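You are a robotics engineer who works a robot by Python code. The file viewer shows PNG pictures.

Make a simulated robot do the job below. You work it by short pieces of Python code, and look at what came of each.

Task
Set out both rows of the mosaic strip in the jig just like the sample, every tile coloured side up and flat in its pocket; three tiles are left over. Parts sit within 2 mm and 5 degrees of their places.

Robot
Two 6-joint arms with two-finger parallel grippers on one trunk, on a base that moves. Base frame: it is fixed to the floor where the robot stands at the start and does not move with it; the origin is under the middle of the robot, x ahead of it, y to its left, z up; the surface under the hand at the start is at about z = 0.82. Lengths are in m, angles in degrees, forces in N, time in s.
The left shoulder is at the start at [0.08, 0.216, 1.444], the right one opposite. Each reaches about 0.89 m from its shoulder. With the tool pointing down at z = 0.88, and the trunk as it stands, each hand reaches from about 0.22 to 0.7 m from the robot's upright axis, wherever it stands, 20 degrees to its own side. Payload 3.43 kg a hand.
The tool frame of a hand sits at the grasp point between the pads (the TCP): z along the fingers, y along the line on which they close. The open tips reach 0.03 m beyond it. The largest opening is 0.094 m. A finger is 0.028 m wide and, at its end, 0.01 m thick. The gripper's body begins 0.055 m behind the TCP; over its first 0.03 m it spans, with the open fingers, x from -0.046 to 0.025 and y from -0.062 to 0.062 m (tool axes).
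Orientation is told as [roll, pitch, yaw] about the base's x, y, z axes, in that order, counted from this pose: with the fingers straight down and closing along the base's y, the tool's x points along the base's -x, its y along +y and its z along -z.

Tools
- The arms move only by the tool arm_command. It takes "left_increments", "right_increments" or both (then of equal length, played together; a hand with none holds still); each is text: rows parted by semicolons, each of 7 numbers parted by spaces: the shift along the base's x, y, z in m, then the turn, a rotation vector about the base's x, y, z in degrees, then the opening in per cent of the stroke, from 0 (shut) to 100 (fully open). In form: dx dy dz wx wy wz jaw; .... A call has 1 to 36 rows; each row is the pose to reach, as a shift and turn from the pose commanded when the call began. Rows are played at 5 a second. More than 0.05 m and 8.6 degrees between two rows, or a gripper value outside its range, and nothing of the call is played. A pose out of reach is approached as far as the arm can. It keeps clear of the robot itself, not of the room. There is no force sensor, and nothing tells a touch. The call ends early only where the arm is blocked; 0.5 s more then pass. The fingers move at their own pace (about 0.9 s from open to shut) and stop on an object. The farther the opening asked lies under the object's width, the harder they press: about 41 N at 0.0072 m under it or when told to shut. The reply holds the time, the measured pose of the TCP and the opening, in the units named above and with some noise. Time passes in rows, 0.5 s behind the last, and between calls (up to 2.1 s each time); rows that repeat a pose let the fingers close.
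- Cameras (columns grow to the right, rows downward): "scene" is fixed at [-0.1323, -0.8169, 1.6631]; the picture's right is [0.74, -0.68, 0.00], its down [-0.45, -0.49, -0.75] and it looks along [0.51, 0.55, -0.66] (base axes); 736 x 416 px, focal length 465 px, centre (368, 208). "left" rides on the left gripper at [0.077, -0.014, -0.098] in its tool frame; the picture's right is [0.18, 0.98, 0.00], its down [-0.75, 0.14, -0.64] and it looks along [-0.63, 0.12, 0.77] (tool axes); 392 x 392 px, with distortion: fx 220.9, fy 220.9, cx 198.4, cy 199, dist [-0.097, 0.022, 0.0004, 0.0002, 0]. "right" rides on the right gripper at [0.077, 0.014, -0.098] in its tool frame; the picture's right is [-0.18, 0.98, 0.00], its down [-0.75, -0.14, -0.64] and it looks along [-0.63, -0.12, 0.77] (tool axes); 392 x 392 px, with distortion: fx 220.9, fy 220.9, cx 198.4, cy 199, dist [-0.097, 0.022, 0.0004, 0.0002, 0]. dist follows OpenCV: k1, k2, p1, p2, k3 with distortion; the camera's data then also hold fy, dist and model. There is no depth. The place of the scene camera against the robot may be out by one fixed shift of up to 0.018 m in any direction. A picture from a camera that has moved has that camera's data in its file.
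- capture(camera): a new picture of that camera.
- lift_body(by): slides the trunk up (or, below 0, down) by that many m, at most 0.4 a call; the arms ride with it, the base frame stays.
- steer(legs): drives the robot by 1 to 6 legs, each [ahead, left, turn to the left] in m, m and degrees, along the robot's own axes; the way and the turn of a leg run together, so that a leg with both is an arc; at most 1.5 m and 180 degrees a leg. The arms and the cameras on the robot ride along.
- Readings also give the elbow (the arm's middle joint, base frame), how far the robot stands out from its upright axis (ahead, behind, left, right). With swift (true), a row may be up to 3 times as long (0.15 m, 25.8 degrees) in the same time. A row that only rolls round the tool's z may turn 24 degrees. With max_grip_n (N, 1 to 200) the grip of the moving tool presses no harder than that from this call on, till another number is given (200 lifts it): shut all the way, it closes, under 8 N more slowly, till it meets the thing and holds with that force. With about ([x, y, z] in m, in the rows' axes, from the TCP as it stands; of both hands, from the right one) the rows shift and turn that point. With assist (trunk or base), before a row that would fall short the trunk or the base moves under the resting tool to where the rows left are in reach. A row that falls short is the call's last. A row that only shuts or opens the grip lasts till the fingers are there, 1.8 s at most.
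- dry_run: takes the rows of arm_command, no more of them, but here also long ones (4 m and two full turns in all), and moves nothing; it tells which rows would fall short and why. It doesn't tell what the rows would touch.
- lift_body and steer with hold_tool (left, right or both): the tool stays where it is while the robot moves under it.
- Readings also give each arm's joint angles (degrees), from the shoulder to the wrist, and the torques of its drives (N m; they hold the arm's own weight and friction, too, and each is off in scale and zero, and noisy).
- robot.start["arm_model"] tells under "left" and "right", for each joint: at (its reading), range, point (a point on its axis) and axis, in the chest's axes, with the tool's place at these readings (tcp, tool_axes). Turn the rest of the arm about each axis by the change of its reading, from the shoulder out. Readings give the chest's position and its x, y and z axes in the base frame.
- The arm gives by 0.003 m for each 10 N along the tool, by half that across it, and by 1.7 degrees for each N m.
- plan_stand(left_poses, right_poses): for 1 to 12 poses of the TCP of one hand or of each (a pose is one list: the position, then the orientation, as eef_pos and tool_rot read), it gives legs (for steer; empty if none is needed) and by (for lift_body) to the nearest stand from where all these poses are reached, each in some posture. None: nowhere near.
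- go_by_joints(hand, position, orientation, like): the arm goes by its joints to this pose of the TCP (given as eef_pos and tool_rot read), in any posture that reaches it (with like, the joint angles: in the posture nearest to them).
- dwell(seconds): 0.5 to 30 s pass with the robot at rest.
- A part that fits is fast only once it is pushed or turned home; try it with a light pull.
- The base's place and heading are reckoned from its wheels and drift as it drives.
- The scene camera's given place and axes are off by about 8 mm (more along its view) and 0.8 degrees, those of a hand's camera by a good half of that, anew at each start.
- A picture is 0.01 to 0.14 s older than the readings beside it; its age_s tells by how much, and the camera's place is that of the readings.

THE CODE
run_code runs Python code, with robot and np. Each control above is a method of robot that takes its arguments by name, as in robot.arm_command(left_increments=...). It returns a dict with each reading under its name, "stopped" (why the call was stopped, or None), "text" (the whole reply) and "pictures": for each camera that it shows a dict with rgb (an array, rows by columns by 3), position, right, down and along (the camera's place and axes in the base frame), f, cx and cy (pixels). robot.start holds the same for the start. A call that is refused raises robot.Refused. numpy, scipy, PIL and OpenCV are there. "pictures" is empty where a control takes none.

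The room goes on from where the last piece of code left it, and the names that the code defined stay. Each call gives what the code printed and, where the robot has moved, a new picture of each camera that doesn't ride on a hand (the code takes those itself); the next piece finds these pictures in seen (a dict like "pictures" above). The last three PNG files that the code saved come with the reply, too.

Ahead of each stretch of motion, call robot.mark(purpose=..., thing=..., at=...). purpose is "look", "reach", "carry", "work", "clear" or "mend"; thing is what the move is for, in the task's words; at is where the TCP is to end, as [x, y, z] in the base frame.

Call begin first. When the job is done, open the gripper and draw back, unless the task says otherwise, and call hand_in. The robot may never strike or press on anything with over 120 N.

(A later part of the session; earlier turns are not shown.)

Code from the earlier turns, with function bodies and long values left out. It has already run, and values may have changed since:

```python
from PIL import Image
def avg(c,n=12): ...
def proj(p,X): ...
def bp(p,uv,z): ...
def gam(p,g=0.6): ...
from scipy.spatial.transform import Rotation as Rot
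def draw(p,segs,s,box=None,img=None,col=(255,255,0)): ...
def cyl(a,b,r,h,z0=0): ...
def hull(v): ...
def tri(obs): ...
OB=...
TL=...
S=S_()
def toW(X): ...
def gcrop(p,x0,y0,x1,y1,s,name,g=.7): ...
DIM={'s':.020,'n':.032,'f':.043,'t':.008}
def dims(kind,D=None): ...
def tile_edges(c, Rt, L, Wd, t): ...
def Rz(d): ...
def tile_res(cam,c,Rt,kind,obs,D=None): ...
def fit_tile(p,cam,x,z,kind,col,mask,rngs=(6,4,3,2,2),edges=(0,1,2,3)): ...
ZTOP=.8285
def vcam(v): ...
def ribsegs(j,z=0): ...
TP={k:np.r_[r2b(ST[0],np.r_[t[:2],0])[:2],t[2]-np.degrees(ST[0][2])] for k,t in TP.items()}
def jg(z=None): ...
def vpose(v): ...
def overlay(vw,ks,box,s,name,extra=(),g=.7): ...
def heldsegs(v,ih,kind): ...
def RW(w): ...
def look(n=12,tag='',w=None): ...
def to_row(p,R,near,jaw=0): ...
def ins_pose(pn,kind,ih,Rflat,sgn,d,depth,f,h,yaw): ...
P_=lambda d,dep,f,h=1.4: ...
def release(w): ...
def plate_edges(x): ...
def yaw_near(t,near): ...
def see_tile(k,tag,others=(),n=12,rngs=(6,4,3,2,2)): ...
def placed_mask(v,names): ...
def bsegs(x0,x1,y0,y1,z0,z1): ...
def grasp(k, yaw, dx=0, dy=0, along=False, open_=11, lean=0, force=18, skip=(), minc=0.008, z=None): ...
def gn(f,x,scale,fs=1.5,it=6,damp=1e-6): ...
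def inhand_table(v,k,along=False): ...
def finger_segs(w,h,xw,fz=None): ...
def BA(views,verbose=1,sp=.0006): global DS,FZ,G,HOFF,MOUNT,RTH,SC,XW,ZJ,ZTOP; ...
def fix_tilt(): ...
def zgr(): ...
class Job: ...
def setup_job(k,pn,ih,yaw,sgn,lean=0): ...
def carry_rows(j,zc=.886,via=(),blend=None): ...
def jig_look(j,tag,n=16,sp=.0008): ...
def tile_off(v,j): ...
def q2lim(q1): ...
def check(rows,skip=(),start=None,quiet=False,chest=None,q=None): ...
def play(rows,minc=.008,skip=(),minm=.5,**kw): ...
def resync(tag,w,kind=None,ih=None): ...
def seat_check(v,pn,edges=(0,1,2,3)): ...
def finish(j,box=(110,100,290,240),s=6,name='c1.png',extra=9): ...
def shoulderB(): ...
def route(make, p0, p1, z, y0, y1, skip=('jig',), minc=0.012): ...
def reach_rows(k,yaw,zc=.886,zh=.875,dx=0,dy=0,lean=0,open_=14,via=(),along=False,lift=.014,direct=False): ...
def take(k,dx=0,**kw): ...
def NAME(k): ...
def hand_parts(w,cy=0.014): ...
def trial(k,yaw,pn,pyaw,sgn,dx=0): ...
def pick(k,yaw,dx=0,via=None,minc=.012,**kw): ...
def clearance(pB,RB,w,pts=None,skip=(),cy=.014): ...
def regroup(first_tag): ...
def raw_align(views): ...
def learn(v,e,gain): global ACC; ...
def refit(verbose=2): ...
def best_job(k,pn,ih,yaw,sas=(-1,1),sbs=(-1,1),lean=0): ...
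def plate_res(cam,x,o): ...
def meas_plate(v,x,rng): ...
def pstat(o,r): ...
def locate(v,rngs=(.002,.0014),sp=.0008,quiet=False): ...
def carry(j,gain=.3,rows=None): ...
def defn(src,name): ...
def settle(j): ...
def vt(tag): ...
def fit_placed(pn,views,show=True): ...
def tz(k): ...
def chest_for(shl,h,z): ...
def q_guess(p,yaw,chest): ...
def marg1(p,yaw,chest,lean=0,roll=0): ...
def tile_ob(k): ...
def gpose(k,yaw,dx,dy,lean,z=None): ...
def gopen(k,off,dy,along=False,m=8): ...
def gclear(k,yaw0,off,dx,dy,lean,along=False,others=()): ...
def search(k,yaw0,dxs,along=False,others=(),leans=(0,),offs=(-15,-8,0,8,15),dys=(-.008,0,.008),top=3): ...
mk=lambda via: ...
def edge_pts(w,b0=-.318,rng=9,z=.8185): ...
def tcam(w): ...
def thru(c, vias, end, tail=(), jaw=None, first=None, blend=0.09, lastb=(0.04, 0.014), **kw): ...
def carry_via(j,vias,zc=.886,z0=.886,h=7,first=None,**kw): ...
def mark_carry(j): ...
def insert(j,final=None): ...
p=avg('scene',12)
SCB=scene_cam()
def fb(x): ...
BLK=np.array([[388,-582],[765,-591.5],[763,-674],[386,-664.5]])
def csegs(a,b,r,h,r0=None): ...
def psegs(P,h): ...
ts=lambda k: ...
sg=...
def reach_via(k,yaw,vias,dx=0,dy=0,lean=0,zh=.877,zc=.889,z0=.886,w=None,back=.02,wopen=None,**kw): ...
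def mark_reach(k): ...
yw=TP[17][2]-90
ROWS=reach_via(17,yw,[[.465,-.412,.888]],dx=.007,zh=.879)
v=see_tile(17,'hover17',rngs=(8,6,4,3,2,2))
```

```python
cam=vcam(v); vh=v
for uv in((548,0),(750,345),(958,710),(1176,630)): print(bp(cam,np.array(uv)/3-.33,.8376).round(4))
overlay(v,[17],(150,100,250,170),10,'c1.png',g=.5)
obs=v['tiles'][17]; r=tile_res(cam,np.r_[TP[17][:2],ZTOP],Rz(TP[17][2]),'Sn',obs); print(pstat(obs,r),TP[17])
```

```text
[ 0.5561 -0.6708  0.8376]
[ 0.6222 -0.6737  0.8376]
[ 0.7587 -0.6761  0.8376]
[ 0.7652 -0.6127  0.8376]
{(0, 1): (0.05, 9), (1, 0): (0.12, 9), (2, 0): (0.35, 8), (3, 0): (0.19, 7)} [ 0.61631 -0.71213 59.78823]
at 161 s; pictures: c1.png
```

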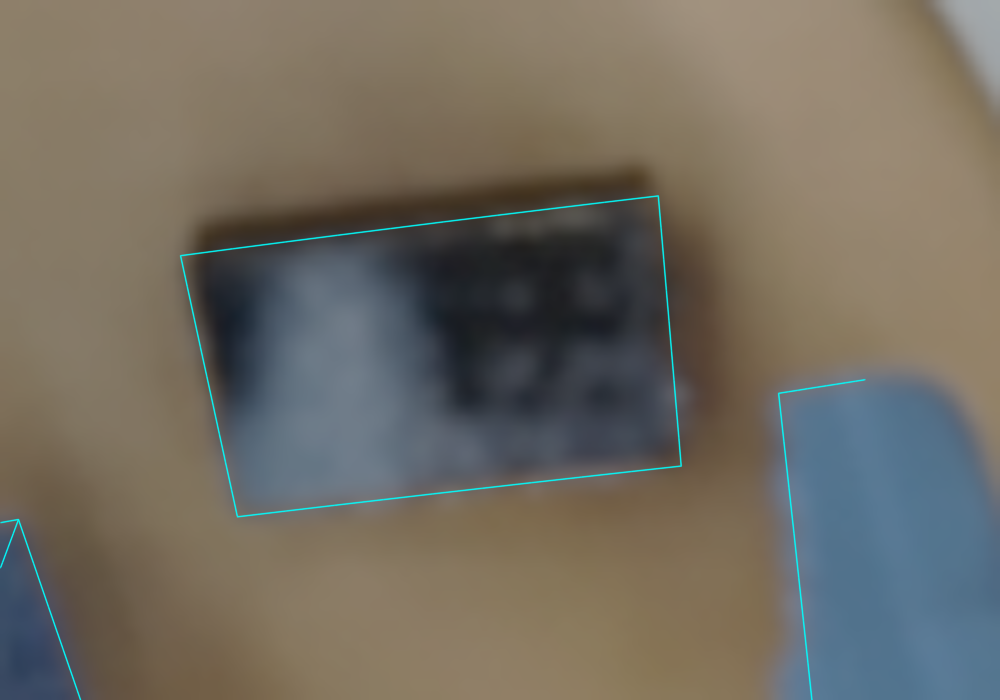

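```python
BLK=np.array([[388,-582],[766,-592],[760,-677.5],[386,-665.5]]); OB['block']=hull([[*q_,h] for q_ in BLK for h in(-50,19)])
OB['cup']=cyl(538,-754,29.5,91)
v,IH=take(17,dx=.007,dy=.0007,open_=9,minc=.004)
overlay(v,[],(100,70,300,260),5,'c1.png',extra=heldsegs(v,IH,'Sn'),g=.55)
JB=best_job(17,'N1',IH,-180,sas=(1,))
for vs in([[.47,-.42,.888]],[[.465,-.412,.888]]):
    ROWS=carry_via(JB,vs,z0=.893); check(ROWS,('jig',))
print(ROWS[:6].round(3))
```

```text
4 rows ik 0.0000 {'body': 37.5, 'wrist': 14.1, 'elbow': 64.5, 'roll': 102, 'yaw': 74.7} [('block', 4, 'finger', 3), ('cup', 8, 'body', 3)]
  t 161.9 err [0.6 0.5 1.3] open 0.0411 chest z 1.3834 tq [0.01, 16.62, 0.33, 7.82]
  grip t 163.0 stop None open 0.0311 err [0.6 0.2 1.5]
  in hand [ 7.1  0.  27. ] (0.74, 14, 0.68, [0.03, -0.27])
  corner (1, -1) 7.0
23 rows ik 0.0001 {'body': 4.6, 'wrist': 4.8, 'elbow': 47.4, 'roll': 104, 'yaw': 9.0} [('cup', 9, 'body', 0), ('block', 9, 'finger', 0), ('green', 32, 'body', 9)]
23 rows ik 0.0001 {'body': 4.4, 'wrist': 4.8, 'elbow': 47.4, 'roll': 104, 'yaw': 9.0} [('cup', 9, 'body', 0), ('block', 9, 'finger', 0), ('green', 32, 'body', 9)]
[[  0.622  -0.716   0.862 -30.212   0.      0.      0.   ]
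 [  0.621  -0.714   0.882 -30.809   0.      0.      0.   ]
 [  0.609  -0.691   0.892 -36.744   0.      0.      0.   ]
 [  0.593  -0.66    0.892 -44.534   0.      0.      0.   ]
 [  0.577  -0.63    0.892 -52.417   0.      0.      0.   ]
 [  0.562  -0.599   0.891 -60.301   0.      0.      0.   ]]
at 163 s; pictures: scene, c1.png
```

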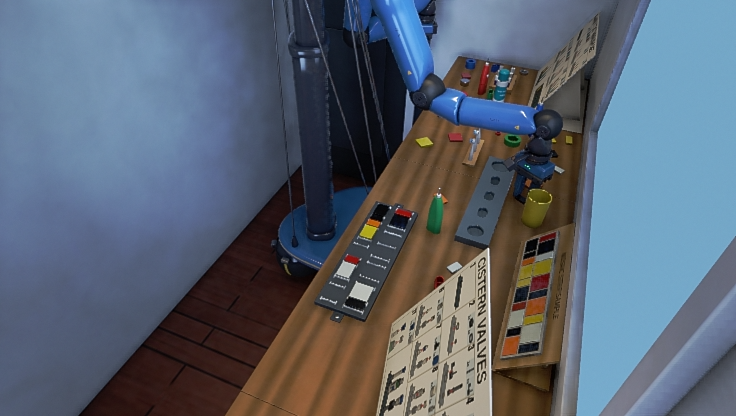

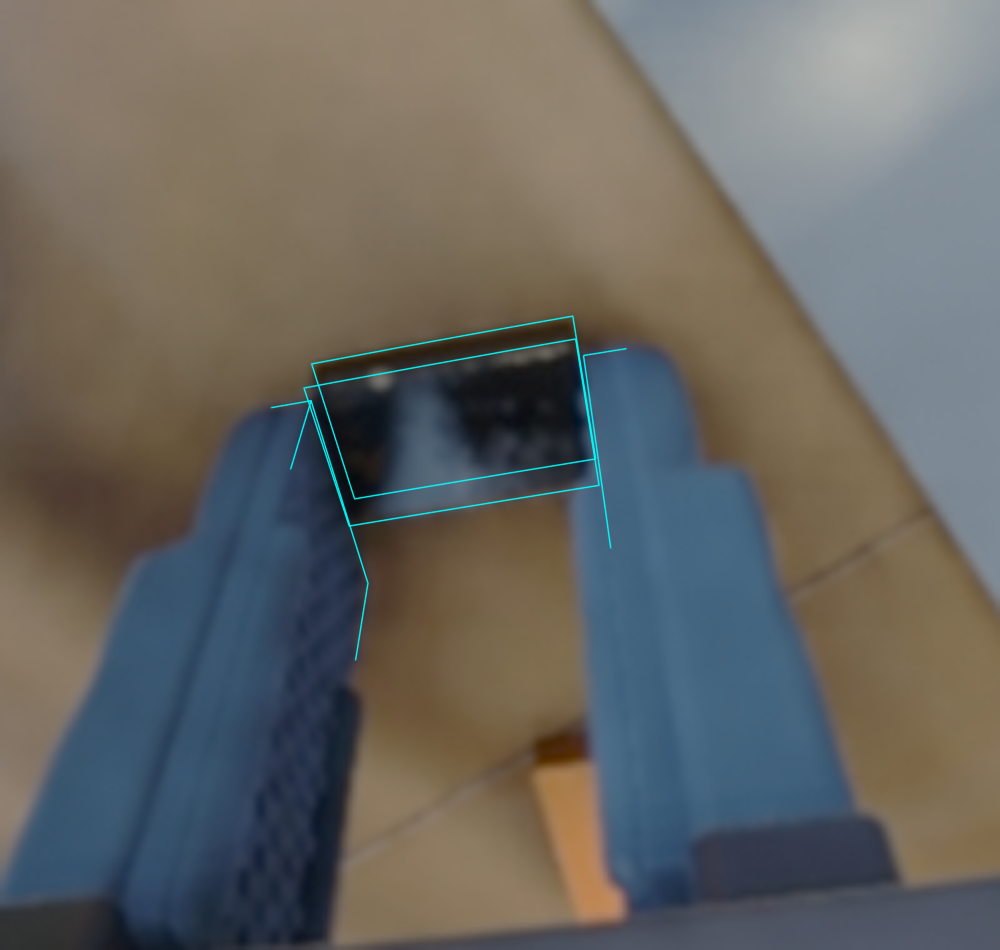

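```python
ROWS=carry_via(JB,[[.47,-.416,.888]],z0=.893)
v=carry(JB,.3,rows=ROWS); print(tile_off(v,JB).round(2))
overlay(v,['N2','N3','F1','F0'],(60,20,360,280),4,'c1.png',extra=heldsegs(v,IH,'Sn')+ribsegs(jg()),g=.55)
```

```text
23 rows ik 0.0001 {'body': 4.3, 'wrist': 4.8, 'elbow': 47.4, 'roll': 104, 'yaw': 9.0} [('cup', 9, 'body', 0), ('block', 9, 'finger', 0), ('green', 34, 'body', 9)]
  t 168.0 err [1.3 1.  1.1] open 0.031 chest z 1.3834 tq [-0.43, 20.13, 0.18, 8.48]
  located: n 23 34 rms 0.57 off mm [-0.23 -0.05  0.45] sd [0.15 0.14 0.17] deg [-0.31  0.1  -0.21]
[-0.52  0.32  9.38]
at 168 s; pictures: scene, c1.png
```

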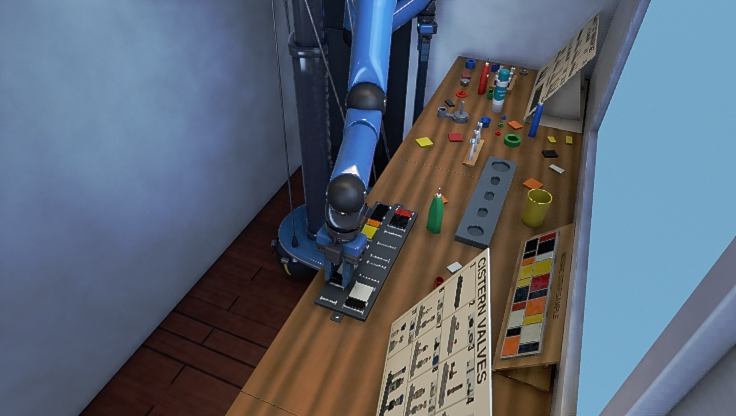

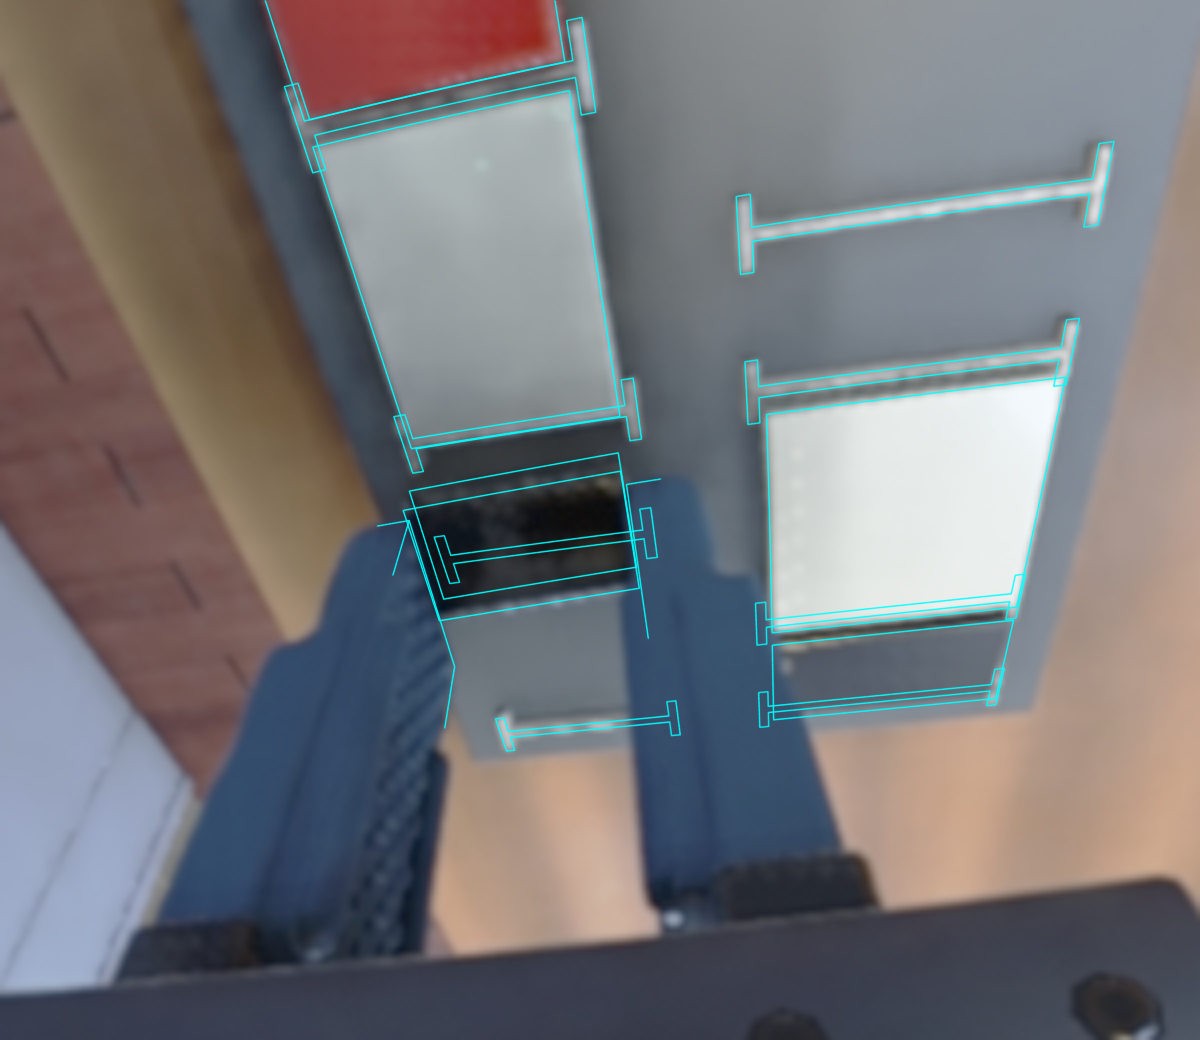

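```python
v=settle(JB)
v=finish(JB,(120,90,290,250),6,extra=8)
```

```text
9 rows ik 0.0000 {'body': 45.9, 'wrist': 27.0, 'elbow': 36.9, 'roll': 156, 'yaw': 7.0} [('board1', 95, 'finger', 4)]
  t 169.8 err [2.2 0.4 2.1] open 0.031 chest z 1.3834 tq [-0.8, 20.3, 0.27, 7.96]
  located: n 18 34 rms 0.41 off mm [-0.07 -0.12  1.3 ] sd [0.14 0.13 0.17] deg [-0.26 -0.    0.03]
  tile rel pocket (a,b, underside vs rib top) mm [-0.04 -0.23 -2.41] aimed depth 3.6
  release t 171.4 None 0.0408
  located: n 25 36 rms 0.47 off mm [-0.19 -0.74  0.19] sd [0.13 0.11 0.15] deg [-0.17  0.06 -0.01]
  seat: edge residual px (model outside +) {'-a': (1.22, 9)}
at 171 s; pictures: scene, c1.png
```

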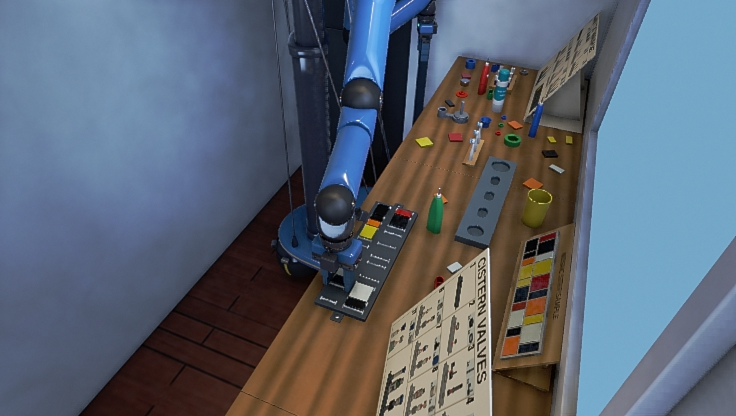

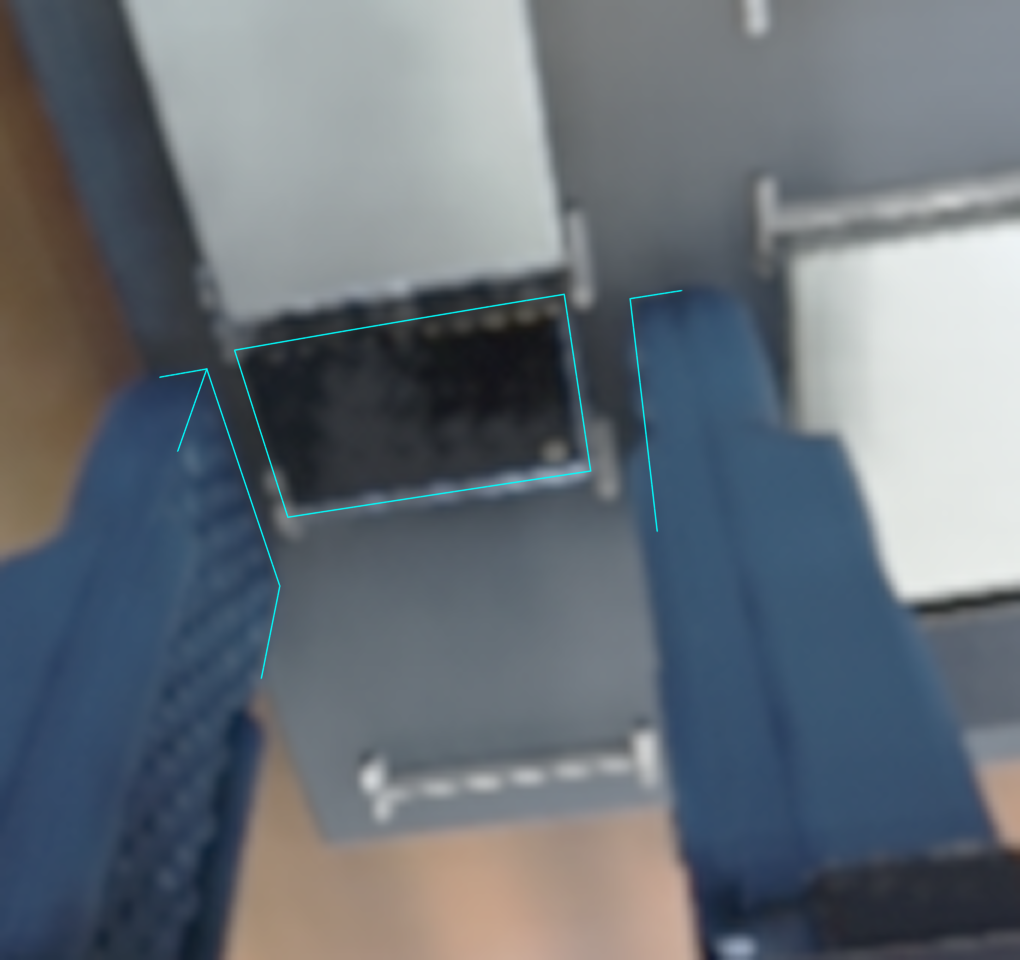

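```python
def search(k,yaw0,dxs,along=False,others=(),leans=(0,),offs=(-10,-5,0,5,10),dys=(-.01,-.005,0,.005,.01),top=3,cap=.016):
    res=[]
    for off in offs:
        for dx in dxs:
            for dy in dys:
                if abs(dy)*1e3<abs(off)*.8: continue
                for ln in leans:
                    c=gclear(k,yaw0,off,dx,dy,ln,along,others); res.append((min(c[0][0],cap)-abs(off)*.0002-abs(dy)*.12-abs(ln)*.0002-abs(dx)*.05,off,dx,dy,ln,[(n,p,round(d*1e3)) for d,n,p in c[:3]]))
    res.sort(key=lambda t:-t[0])
    for r in res[:top]: print('  T%d yaw0 %.0f off %d dx %.0f dy %.0f lean %d'%(k,yaw0,r[1],r[2]*1e3,r[3]*1e3,r[4]),r[5])
for y0 in(TP[11][2]-90,TP[11][2]-270):
    for lns in((0,),(-8,8)): search(11,y0,(-.008,0,.008),leans=lns)
E=OB['board2'].__closure__[0].cell_contents; print(np.unique(E.round(3),axis=0))
for t in('hover17','grip17'): gcrop(vt(t),0,150,392,392,3,'c1.png' if t=='hover17' else 'c2.png',.7)
p=avg('scene',16); gcrop(p,470,10,620,170,7,'c3.png',.8)
```

```text
T11 yaw0 49 off 0 dx -8 dy -10 lean 0 [('cap2', 'finger', 7), ('board2', 'finger', 8), ('blue', 'cam', 11)]
  T11 yaw0 49 off 0 dx -8 dy -5 lean 0 [('blue', 'cam', 6), ('cap2', 'finger', 7), ('board2', 'finger', 8)]
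  T11 yaw0 49 off 5 dx -8 dy -10 lean 0 [('blue', 'cam', 5), ('board2', 'finger', 8), ('cap2', 'finger', 11)]
  T11 yaw0 49 off 0 dx -8 dy 0 lean -8 [('board2', 'finger', 7), ('cap2', 'finger', 8), ('blue', 'cam', 10)]
  T11 yaw0 49 off 0 dx -8 dy -5 lean -8 [('cap2', 'finger', 6), ('board2', 'finger', 7), ('blue', 'cam', 12)]
  T11 yaw0 49 off 5 dx -8 dy -5 lean -8 [('board2', 'finger', 7), ('bluepin', 'cam', 10), ('cap2', 'finger', 10)]
  T11 yaw0 -131 off 0 dx 8 dy 10 lean 0 [('blue', 'back', 3), ('cap2', 'finger', 7), ('board2', 'finger', 8)]
  T11 yaw0 -131 off 0 dx 0 dy 0 lean 0 [('spray', 'cam', 1), ('cap2', 'finger', 2), ('board2', 'finger', 7)]
  T11 yaw0 -131 off -5 dx 8 dy 10 lean 0 [('cap2', 'finger', 4), ('blue', 'back', 5), ('board2', 'finger', 9)]
  T11 yaw0 -131 off 0 dx -8 dy 0 lean -8 [('cap2', 'finger', -2), ('blue', 'back', 1), ('board2', 'finger', 8)]
  T11 yaw0 -131 off -5 dx 8 dy 10 lean -8 [('blue', 'back', 1), ('cap2', 'finger', 4), ('blue', 'body', 5)]
  T11 yaw0 -131 off 10 dx -8 dy 10 lean -8 [('cap2', 'finger', 2), ('blue', 'back', 2), ('board2', 'finger', 6)]
[[-1.     0.    -0.     1.044]
 [-0.    -0.986  0.166 -0.977]
 [ 0.     0.    -1.     0.82 ]
 [ 0.     0.861  0.509  0.142]
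 [-0.     1.    -0.     0.655]
 [ 1.     0.     0.    -1.48 ]]
at 171 s; pictures: c1.png, c2.png, c3.png
```

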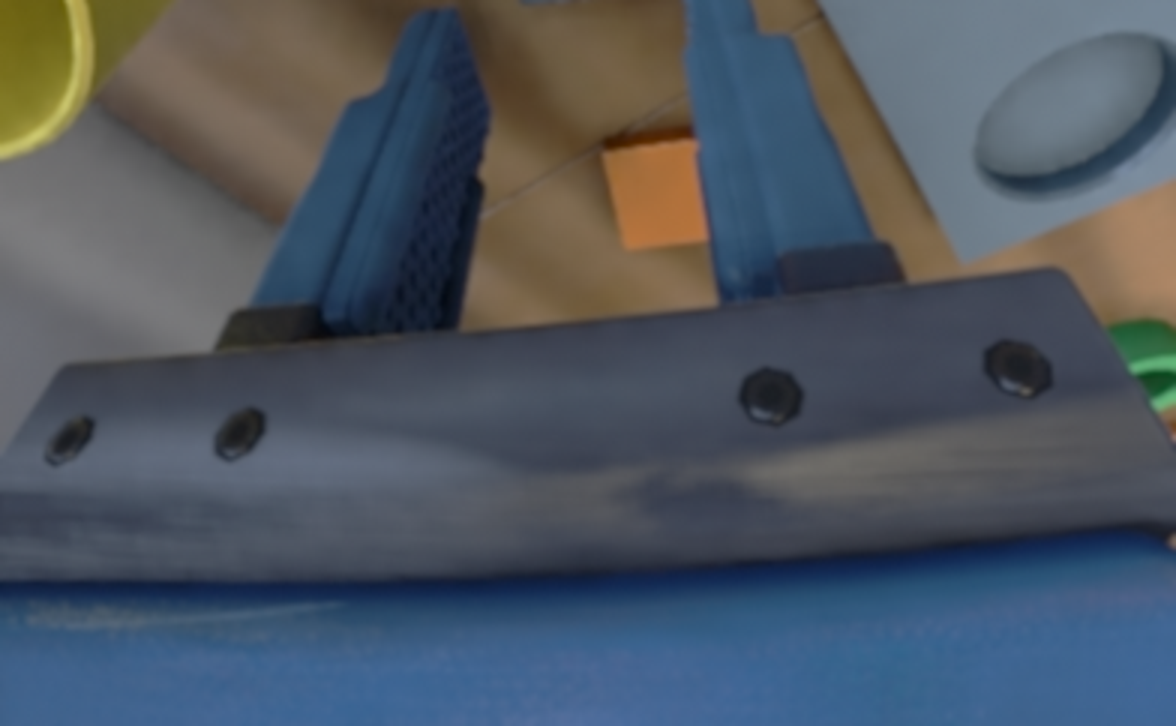

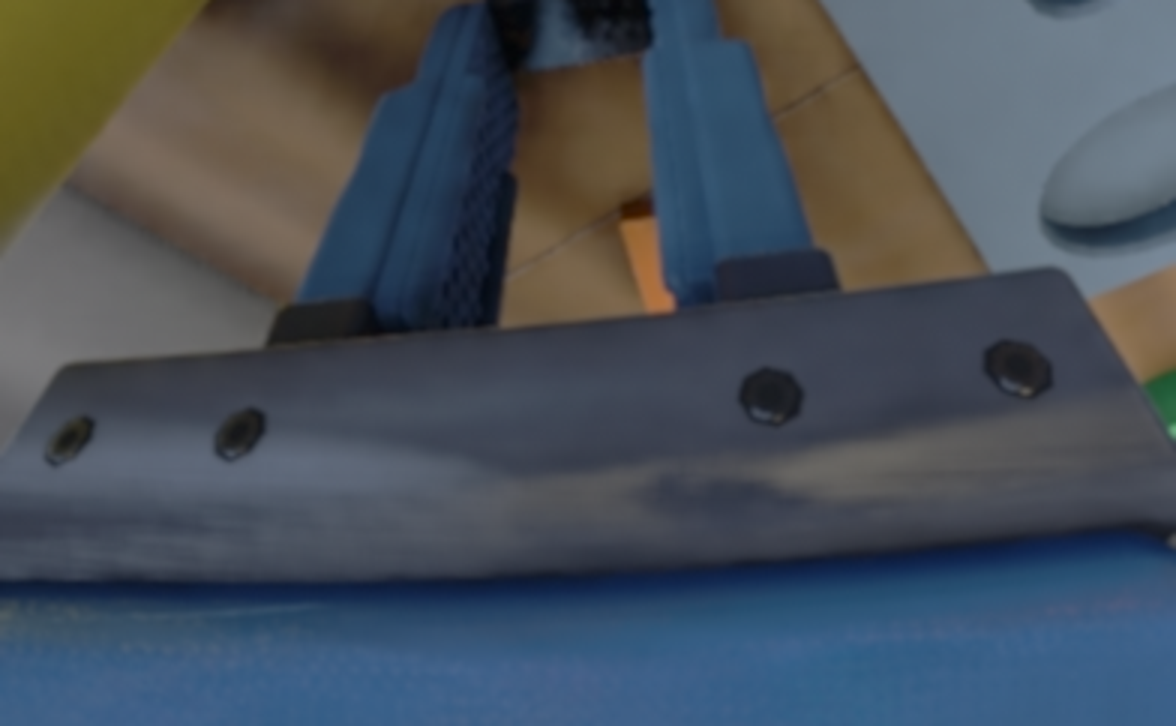

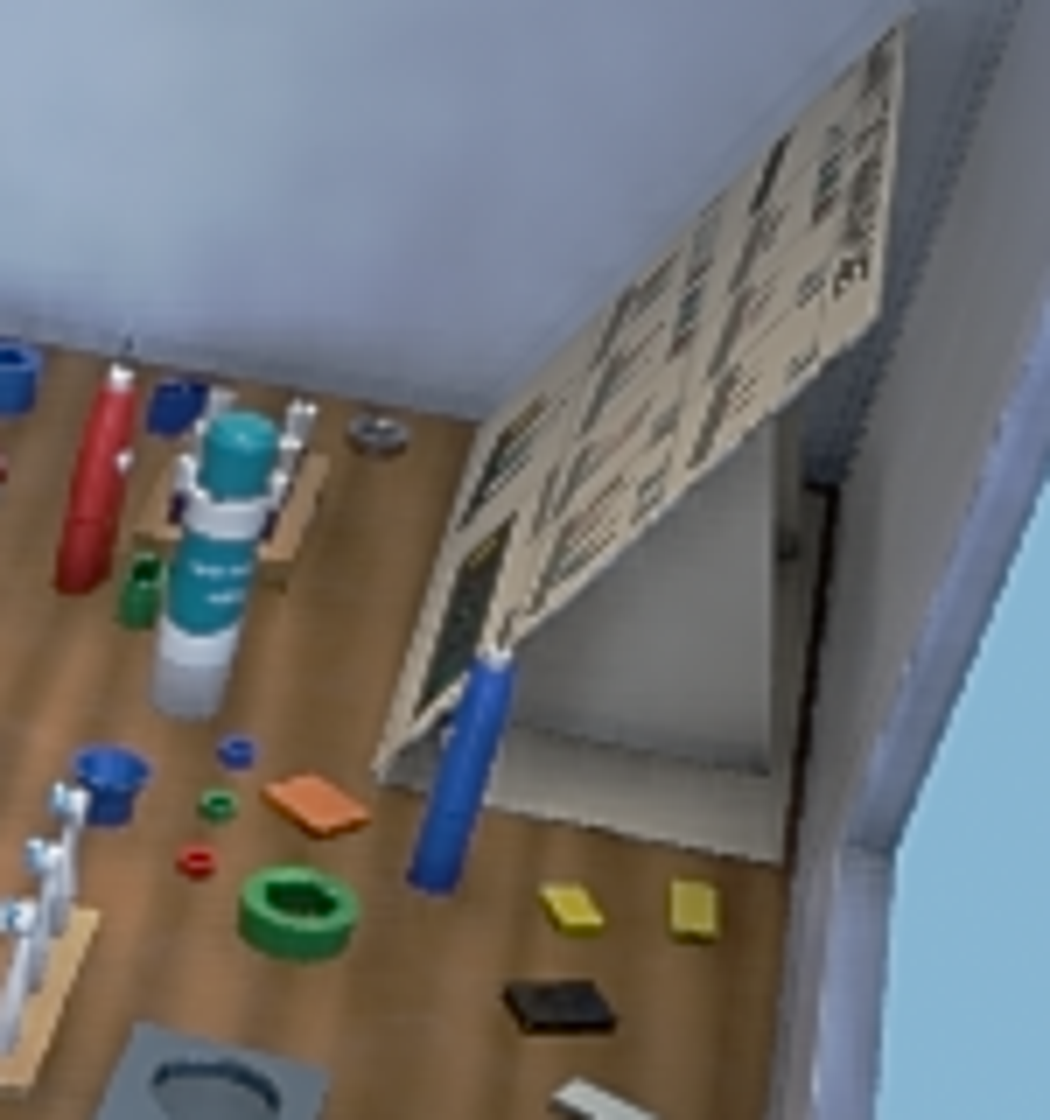

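```python
def hsegs(pB,RB,w):
    sg=bsegs(-.025,.025,-.05,.05,-.102,-.055)+bsegs(-.047,-.025,-.018,.018,-.102,-.06)+bsegs(.062,.098,-.002,.030,-.125,-.088)+bsegs(.03,.07,.002,.026,-.135,-.11)
    return [pB+s_@RB.T for s_ in sg]
pB,RBn=vpose(vt('relN1'))
im=draw(SCB,hsegs(pB,RBn,.04),9,(295,195,385,300),gam(p,.7),(0,255,255)); im2=draw(SCB,[],9,(295,195,385,300),gam(p,.7),(0,255,255))
Image.fromarray(np.hstack([im,im2])).save('c1.png')
yw=TP[11][2]-90
for ln in(-8,-12,-15):
    for dx in(0,-.005,-.008):
        print(ln,dx,[(n,k,round(d*1e3)) for d,n,k in gclear(11,yw,0,dx,-.002,ln)[:5]])
ROWS=reach_via(11,yw,[[.465,-.41,.888],[.62,-.60,.893],[.86,-.625,.922]],dx=-.005,lean=-12,zh=.920,zc=.926,back=.025); check(ROWS,('jig',)); print(ROWS[::2].round(3))
```

```text
-8 0 [('cap2', 'finger', 0), ('board2', 'finger', 9), ('blue', 'cam', 12), ('bluepin', 'cam', 13), ('board2', 'body', 23)]
-8 -0.005 [('cap2', 'finger', 4), ('board2', 'finger', 9), ('blue', 'cam', 11), ('bluepin', 'cam', 13), ('board2', 'body', 19)]
-8 -0.008 [('board2', 'finger', 7), ('cap2', 'finger', 7), ('blue', 'cam', 11), ('bluepin', 'cam', 13), ('board2', 'body', 20)]
-12 0 [('cap2', 'finger', -1), ('board2', 'finger', 8), ('bluepin', 'cam', 13), ('blue', 'cam', 18), ('spray', 'back', 26)]
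-12 -0.005 [('cap2', 'finger', 4), ('board2', 'finger', 8), ('bluepin', 'cam', 13), ('blue', 'cam', 17), ('board2', 'body', 24)]
-12 -0.008 [('cap2', 'finger', 6), ('board2', 'finger', 7), ('bluepin', 'cam', 13), ('blue', 'cam', 16), ('board2', 'body', 22)]
-15 0 [('cap2', 'finger', -1), ('board2', 'finger', 8), ('bluepin', 'cam', 13), ('spray', 'wrist', 18), ('spray', 'back', 20)]
-15 -0.005 [('cap2', 'finger', 3), ('board2', 'finger', 7), ('bluepin', 'cam', 13), ('blue', 'cam', 21), ('spray', 'wrist', 22)]
-15 -0.008 [('cap2', 'finger', 6), ('board2', 'finger', 7), ('bluepin', 'cam', 13), ('blue', 'cam', 20), ('board2', 'body', 25)]
32 rows ik 0.0001 {'body': 2.7, 'wrist': 2.0, 'elbow': 38.2, 'roll': 72, 'yaw': 7.0} [('blue', 13, 'finger', 29), ('heads', 17, 'finger', 22), ('block', 23, 'finger', 16)]
[[   0.139   -0.38     0.875 -179.912    0.      39.105    0.   ]
 [   0.181   -0.384    0.886 -169.52     0.      39.719    0.   ]
 [   0.247   -0.39     0.887 -153.255    0.      40.68     0.   ]
 [   0.314   -0.396    0.887 -136.951    0.      41.643    0.   ]
 [   0.38    -0.402    0.887 -120.646    0.      42.606    0.   ]
 [   0.443   -0.415    0.888 -104.342    0.      43.429    0.   ]
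 [   0.494   -0.448    0.889  -88.038    0.      43.814    0.   ]
 [   0.537   -0.498    0.89   -71.733    0.      43.844    0.   ]
 [   0.579   -0.55     0.892  -55.429    0.      43.844    0.   ]
 [   0.628   -0.589    0.895  -39.124    0.      43.844    0.   ]
 [   0.688   -0.607    0.901  -22.82     0.      43.844    0.   ]
 [   0.753   -0.614    0.909   -6.515    0.      43.844    0.   ]
 [   0.819   -0.621    0.917    9.782   -0.276   43.844    0.   ]
 [   0.884   -0.626    0.922   25.824   -3.042   43.844    0.   ]
 [   0.946   -0.631    0.925   40.998   -8.732   43.844    0.   ]
 [   0.994   -0.634    0.922   48.819  -11.981   43.844    0.   ]]
at 171 s; pictures: c1.png
```

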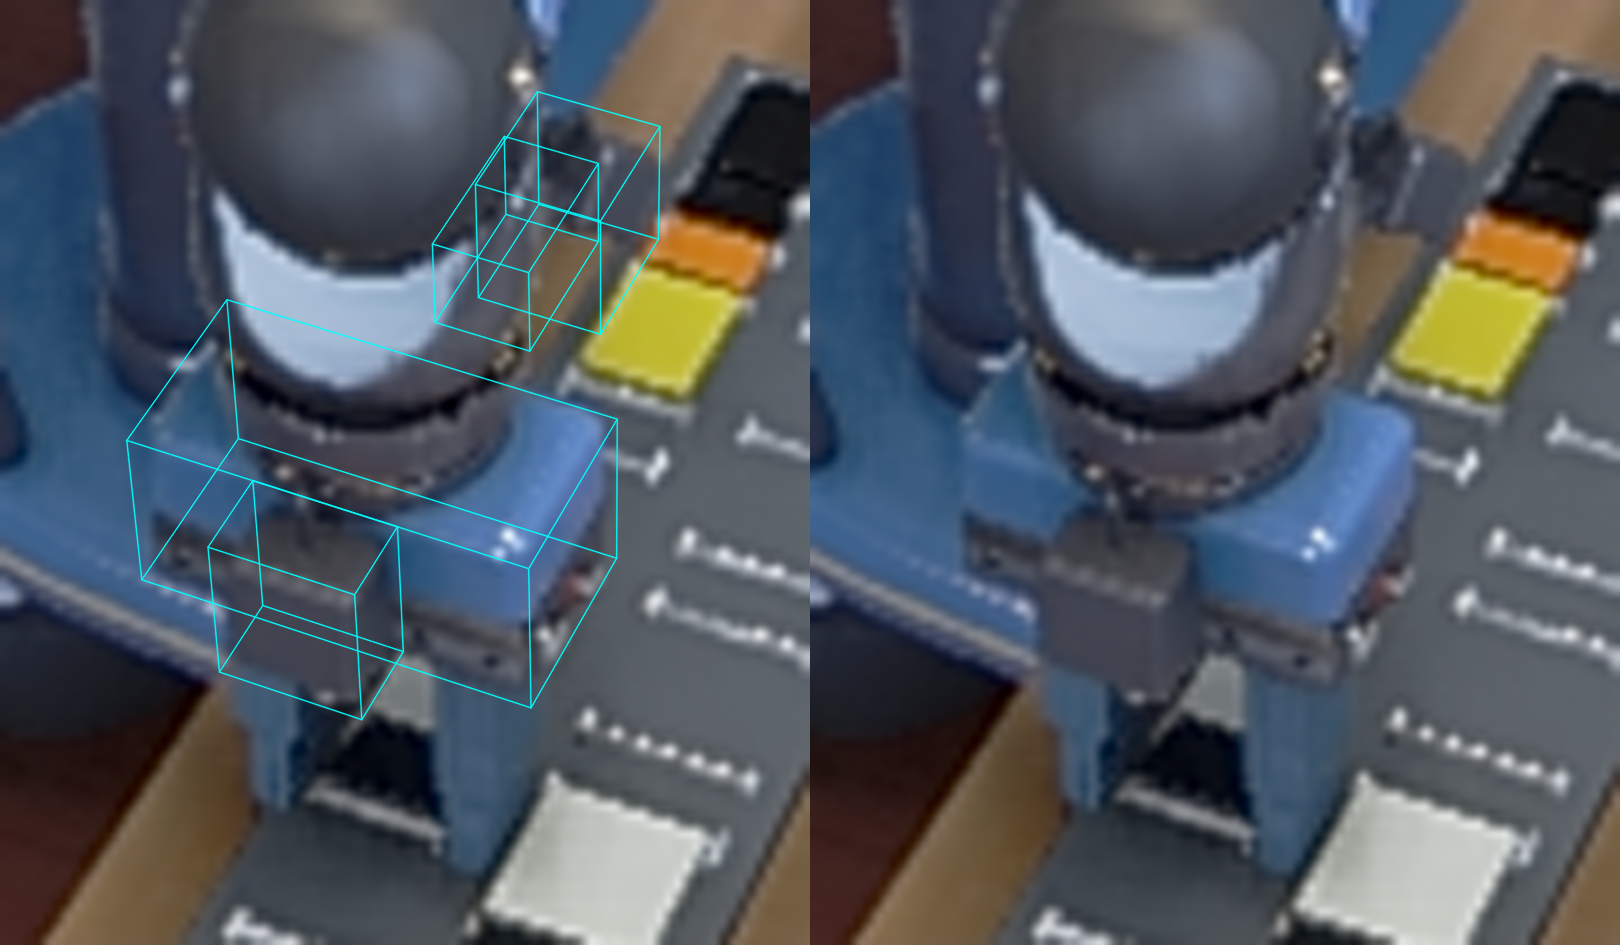

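```python
for vs in([[.46,-.412,.888],[.60,-.61,.889],[.80,-.635,.897],[.905,-.605,.924]],[[.455,-.412,.888],[.58,-.62,.889],[.82,-.635,.90],[.92,-.60,.926]],[[.455,-.412,.888],[.58,-.62,.889],[.83,-.63,.905]]):
    ROWS=reach_via(11,yw,vs,dx=-.006,lean=-10,zh=.920,zc=.926,back=.025); check(ROWS,('jig',))
ROWS=reach_via(11,yw,[[.455,-.412,.888],[.58,-.62,.889],[.82,-.635,.90],[.92,-.60,.926]],dx=-.006,lean=-10,zh=.920,zc=.926,back=.025); print(ROWS[14:].round(3))
```

```text
32 rows ik 0.0001 {'body': 4.1, 'wrist': 2.7, 'elbow': 38.2, 'roll': 72, 'yaw': 7.0} [('block', 20, 'finger', 15), ('blue', 23, 'finger', 29), ('board2', 24, 'finger', 31)]
32 rows ik 0.0001 {'body': 5.1, 'wrist': 2.6, 'elbow': 38.2, 'roll': 72, 'yaw': 7.0} [('block', 20, 'finger', 15), ('board2', 24, 'finger', 31), ('heads', 26, 'finger', 26)]
32 rows ik 0.0001 {'body': 5.1, 'wrist': 4.3, 'elbow': 38.2, 'roll': 72, 'yaw': 7.0} [('blue', 10, 'finger', 29), ('bluepin', 20, 'body', 28), ('block', 20, 'finger', 15)]
[[  0.529  -0.535   0.889 -71.595   0.     43.844   0.   ]
 [  0.547  -0.564   0.889 -63.432   0.     43.844   0.   ]
 [  0.568  -0.589   0.889 -55.269   0.     43.844   0.   ]
 [  0.593  -0.607   0.89  -47.106   0.     43.844   0.   ]
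 [  0.622  -0.619   0.891 -38.943   0.     43.844   0.   ]
 [  0.654  -0.625   0.892 -30.781   0.     43.844   0.   ]
 [  0.689  -0.627   0.894 -22.618   0.     43.844   0.   ]
 [  0.724  -0.629   0.896 -14.455   0.     43.844   0.   ]
 [  0.758  -0.631   0.897  -6.292   0.     43.844   0.   ]
 [  0.793  -0.631   0.9     1.871   0.     43.844   0.   ]
 [  0.826  -0.628   0.904  10.034   0.     43.844   0.   ]
 [  0.859  -0.621   0.91   18.197   0.     43.844   0.   ]
 [  0.891  -0.611   0.918  26.352  -0.237  43.844   0.   ]
 [  0.922  -0.608   0.924  34.358  -1.758  43.844   0.   ]
 [  0.95   -0.614   0.926  41.64   -5.188  43.844   0.   ]
 [  0.974  -0.624   0.925  46.929  -8.711  43.844   0.   ]
 [  0.993  -0.633   0.922  48.822  -9.971  43.844   0.   ]
 [  1.001  -0.636   0.92   48.865 -10.     43.844   0.   ]]
at 171 s; pictures: none, as the robot has not moved
```

```python
ROWS=reach_via(11,yw,[[.457,-.412,.888],[.59,-.615,.889],[.81,-.635,.897],[.91,-.604,.923]],dx=-.006,lean=-10,zh=.920,zc=.925,back=.025)
mark_reach(11); play(ROWS,skip=('jig',),minc=.015)
v=see_tile(11,'hover11',n=16,rngs=(8,6,4,3,2,2)); vh=v
sg=csegs(.968,-.698,.013,.12)+csegs(.968,-.698,.003,.144)+csegs(.897,-.642,.027,.02)+csegs(.987,-.592,.01,.009)+csegs(.933,-.592,.01,.009)+csegs(1.04,-.592,.01,.009)+[np.array([[1.044,-.75,.8196],[1.044,-.655,.8196],[1.10,-.655,.8196]]),np.array([[1.044,-.655,.8196],[1.044,-.69,.88]])]
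overlay(v,[11,12,13,14],(0,0,392,290),3,'c1.png',extra=sg)
```

```text
32 rows ik 0.0001 {'body': 4.6, 'wrist': 3.0, 'elbow': 38.2, 'roll': 72, 'yaw': 7.0} [('block', 20, 'finger', 15), ('board2', 24, 'finger', 31), ('blue', 24, 'finger', 29)]
Traceback (most recent call last):
  File "code127", line 2, in <module>
    mark_reach(11); play(ROWS,skip=('jig',),minc=.015)
                    ~~~~^^^^^^^^^^^^^^^^^^^^^^^^^^^^^^
  File "code58", line 21, in play
    assert d.startswith('every row'),d
           ~~~~~~~~~~~~^^^^^^^^^^^^^
AssertionError: right hand would fall short: row 24, 25, 26, 27, 28, 29, 30, 31, 32 (row 24: joint 6 at its end (1 is at the shoulder); short by 0.011 m and 109.0 degrees; another posture of the arm reaches the last pose; with assist the robot looks for a place from which the rows are in reach)
at 171 s; pictures: scene
```

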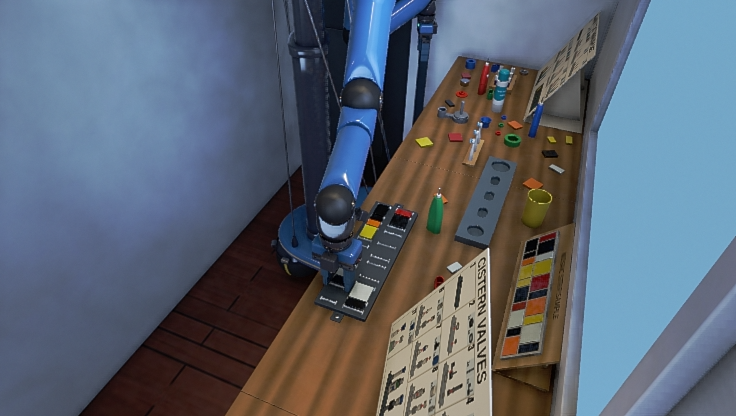

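```python
def rows_rv(rows):
    R0_=S.BM@RW(S.cmd); prev=np.zeros(3); out=[]
    for w in rows:
        w=np.r_[w,np.zeros(7-len(w))]; rv=np.degrees(Rot.from_matrix(S.BM@RW(w)@R0_.T).as_rotvec()); n=np.linalg.norm(rv)
        if n>90:
            alt=rv*(1-360/n)
            if np.linalg.norm(alt-prev)<np.linalg.norm(rv-prev): rv=alt
        out.append(rv); prev=rv
    return np.array(out)
def rows_text(rows):
    out=[]
    for w,rv in zip(rows,rows_rv(rows)):
        d=S.BM@(np.asarray(w)[:3]-S.cmd[:3]); out.append('%.5f %.5f %.5f %.3f %.3f %.3f %.2f'%(*d,*rv,np.clip(w[5]/94*100,0,100)))
    return '; '.join(out)
rv=rows_rv(ROWS); print(np.linalg.norm(np.diff(rv,axis=0),axis=1).round(1))
print(robot.dry_run(right_increments=rows_text(ROWS))['text'])
```

```text
[ 3.8  6.6  8.1  8.2  8.2  8.2  8.2  8.2  8.2  8.2  8.2  8.2  8.2  8.2  8.2  8.2  8.2  8.2  8.2  8.2  8.2  8.2  8.2  8.2  8.2  8.2  8.6 10.1  8.9  3.3  0.1]
every row is in reach
at 171 s; pictures: scene
```

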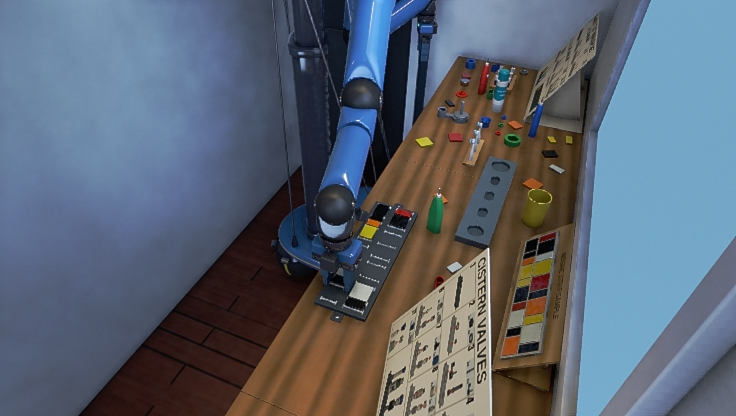

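```python
ROWS=reach_via(11,yw,[[.457,-.412,.888],[.59,-.615,.889],[.81,-.635,.897,np.nan,-5,44,0],[.91,-.604,.923,np.nan,-8,44,0]],dx=-.006,lean=-10,zh=.920,zc=.925,back=.025,wmax=8.)
rv=rows_rv(ROWS); print(np.linalg.norm(np.diff(rv,axis=0),axis=1).max().round(2))
mark_reach(11); play(ROWS,skip=('jig',),minc=.015)
v=see_tile(11,'hover11',n=16,rngs=(8,6,4,3,2,2)); vh=v
sg=csegs(.968,-.698,.013,.12)+csegs(.968,-.698,.003,.144)+csegs(.897,-.642,.027,.02)+csegs(.987,-.592,.01,.009)+csegs(.933,-.592,.01,.009)+csegs(1.04,-.592,.01,.009)+[np.array([[1.044,-.75,.8196],[1.044,-.655,.8196],[1.10,-.655,.8196]]),np.array([[1.044,-.655,.8196],[1.044,-.69,.88]])]
overlay(v,[11,12,13,14],(0,0,392,290),3,'c1.png',extra=sg)
```

```text
8.07
33 rows ik 0.0001 {'body': 4.7, 'wrist': 3.0, 'elbow': 38.1, 'roll': 72, 'yaw': 7.0} [('block', 20, 'finger', 16), ('blue', 23, 'finger', 30), ('board2', 24, 'finger', 32)]
  t 178.4 err [1.2 0.4 0.1] open 0.0435 chest z 1.3834 tq [0.13, 16.84, 0.43, 8.22]
  tile 11 ('orange', 'Bn') moved mm [0.4 1.8] deg 2.2 n 36 rms 0.22
at 178 s; pictures: scene, c1.png
```

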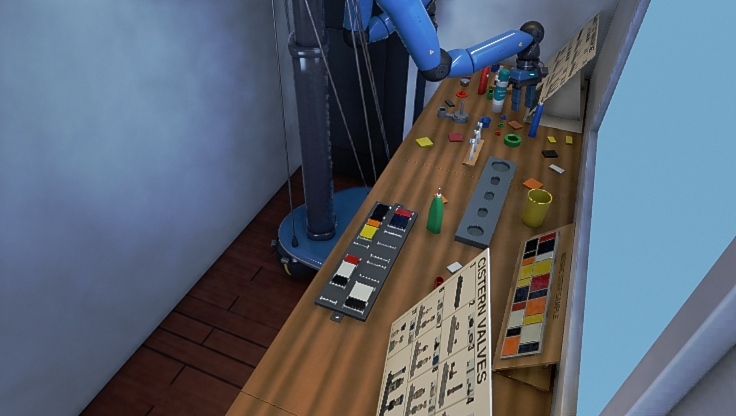

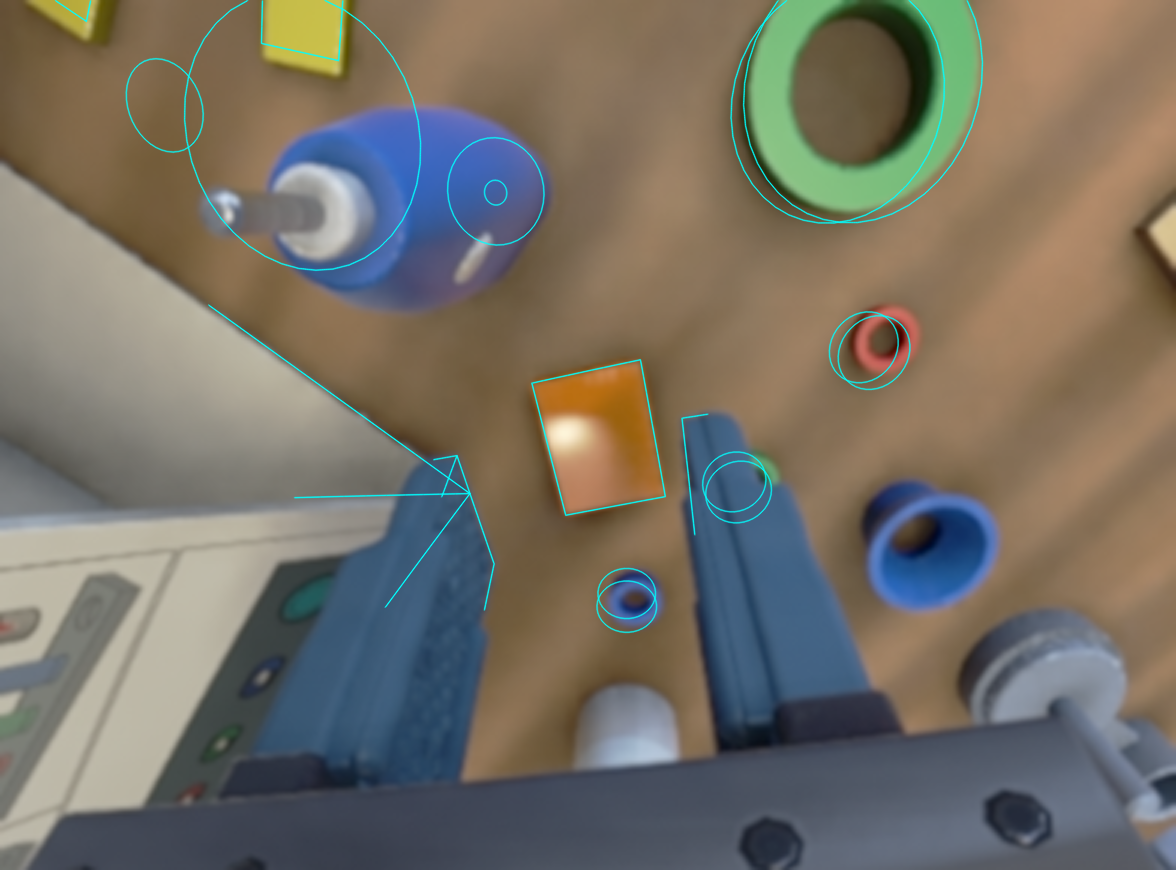

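```python
cam=vcam(vh); print(cam['position'].round(4)); U=lambda x,y:np.array([x,y])/3-.33
for nm,uv,hs in(('pin',U(222,210),(.135,.141,.147)),('cap',U(318,210),(.115,.12,.125)),('top',U(337,207),(.105,.112,.118))):
    print(nm,[bp(cam,uv,.8196+h)[:2].round(4) for h in hs])
for nm,uvs,h in(('cap r',(U(318,163),U(318,257)),.12),('top r',(U(337,128),U(337,288)),.112),('mid r',(U(415,107),U(412,310)),.06),('cap1',(U(887,340),U(921,335)),.008),('cap2',(U(746,470),U(778,468)),.008),('cap3',(U(637,602),U(663,602)),.008),('board foot',(U(0,160),U(415,452)),.002),('funnel',(U(932,552),U(997,545)),.024),('spray foot',(U(627,686),U(627,686)),0)):
    P_2=[bp(cam,u,.8196+h)[:2] for u in uvs]; print(nm,np.round(P_2,4).tolist(),(np.linalg.norm(P_2[0]-P_2[1])*1e3).round(1))
Us=lambda x,y:np.array([x,y])/7+[470,10]-.43
print('scene vs model, T11',proj(SCB,np.r_[TP[11][:2],ZTOP]),Us(315,802))
off_=proj(SCB,np.r_[TP[11][:2],ZTOP])-Us(315,802)
for nm,a,b in(('pin',U(222,210),Us(513,612)),('cap',U(318,210),Us(497,652))): print(nm,tri([(cam,a),(SCB,b+off_)]))
for k in(12,13):
    x,obs,rms=fit_tile(vh,cam,TP[k]+[.003,.003,0],ZTOP,TL[k][1],TL[k][0],vh['mask'],(6,4,3,2,2)); print(k,TP[k],x,len(obs),rms)
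```

```text
[ 0.9536 -0.6651  1.0203]
pin [array([ 0.9747, -0.6953]), array([ 0.9728, -0.6926]), array([ 0.9709, -0.6898])]
cap [array([ 0.974 , -0.6949]), array([ 0.9728, -0.6931]), array([ 0.9717, -0.6914])]
top [array([ 0.9746, -0.6965]), array([ 0.973 , -0.6942]), array([ 0.9717, -0.6922])]
cap r [[0.9688, -0.6954], [0.9771, -0.6908]] 9.6
top r [[0.9657, -0.6984], [0.9812, -0.6895]] 17.8
mid r [[0.9612, -0.7079], [0.9915, -0.6893]] 35.6
cap1 [[0.9281, -0.5914], [0.921, -0.5852]] 9.5
cap2 [[0.9806, -0.5948], [0.9739, -0.5878]] 9.6
cap3 [[1.0367, -0.59], [1.0311, -0.5834]] 8.7
board foot [[1.0444, -0.8149], [1.0426, -0.6762]] 138.8
funnel [[0.9604, -0.5403], [0.9461, -0.5271]] 19.5
spray foot [[1.0705, -0.5659], [1.0705, -0.5659]] 0.0
scene vs model, T11 [514.93712 123.64513] [514.57    124.14143]
pin [ 0.9752  -0.69657  0.95417]
cap [ 0.97409 -0.69523  0.9348 ]
12 [ 0.95694 -0.76078 25.46872] [ 0.95942 -0.75889 25.44285] 20 0.0957858051966624
13 [ 0.97792 -0.81305  5.52268] None 4 None
at 178 s; pictures: none, as the robot has not moved
```

```python
def multi(*fs): return lambda P:np.min([f(P) for f in fs],0)
OB['blue']=multi(cyl(974,-695,16,88),cyl(974,-695,12.5,104),cyl(974,-695,10,113),cyl(974,-695,5.5,119)); OB['bluepin']=cyl(974,-695,2.6,140)
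OB['cap1']=cyl(928,-591.5,9.5,9); OB['cap2']=cyl(980.6,-594.8,9.5,9); OB['cap3']=cyl(1037,-590,9.5,9); OB['funnel']=cyl(961,-540,20,26); OB['spray']=cyl(1087,-555,20,150)
OB['ring']=cyl(895,-641,26,19)
TP[12]=np.array([.95942,-.75889,25.44]); TP[13][:2]+=[.0025,.002]; TP[14][:2]+=[.002,.002]; TP[15][:2]+=[0,.002]; TP[16][:2]+=[-.001,.002]
yw=TP[11][2]-90
print([(n,k,round(d*1e3)) for d,n,k in gclear(11,yw,0,-.009,.001,-10)[:6]])
v,IH=take(11,dx=-.009,dy=.001,open_=9,lean=-10,minc=.005,z=zgr()+.0005)
overlay(v,[],(60,40,330,270),4,'c1.png',extra=heldsegs(v,IH,'Bn'),g=.7)
```

```text
[('cap2', 'finger', 5), ('board2', 'finger', 8), ('bluepin', 'cam', 11), ('blue', 'cam', 16), ('board2', 'body', 20), ('blue', 'finger', 27)]
6 rows ik 0.0001 {'body': 68.2, 'wrist': 10.7, 'elbow': 59.6, 'roll': 72, 'yaw': 89.0} [('cap2', 5, 'finger', 5), ('board2', 8, 'finger', 5), ('bluepin', 11, 'cam', 5)]
  t 179.9 err [ 1.   1.1 -0.7] open 0.0417 chest z 1.3834 tq [-0.62, 16.26, 0.54, 8.07]
  grip t 181.1 stop None open 0.0314 err [ 1.1  1.4 -0.3]
  in hand [-9.84  0.   25.73] (1.33, 17, 0.17, [-0.06, -0.09])
at 181 s; pictures: scene, c1.png
```

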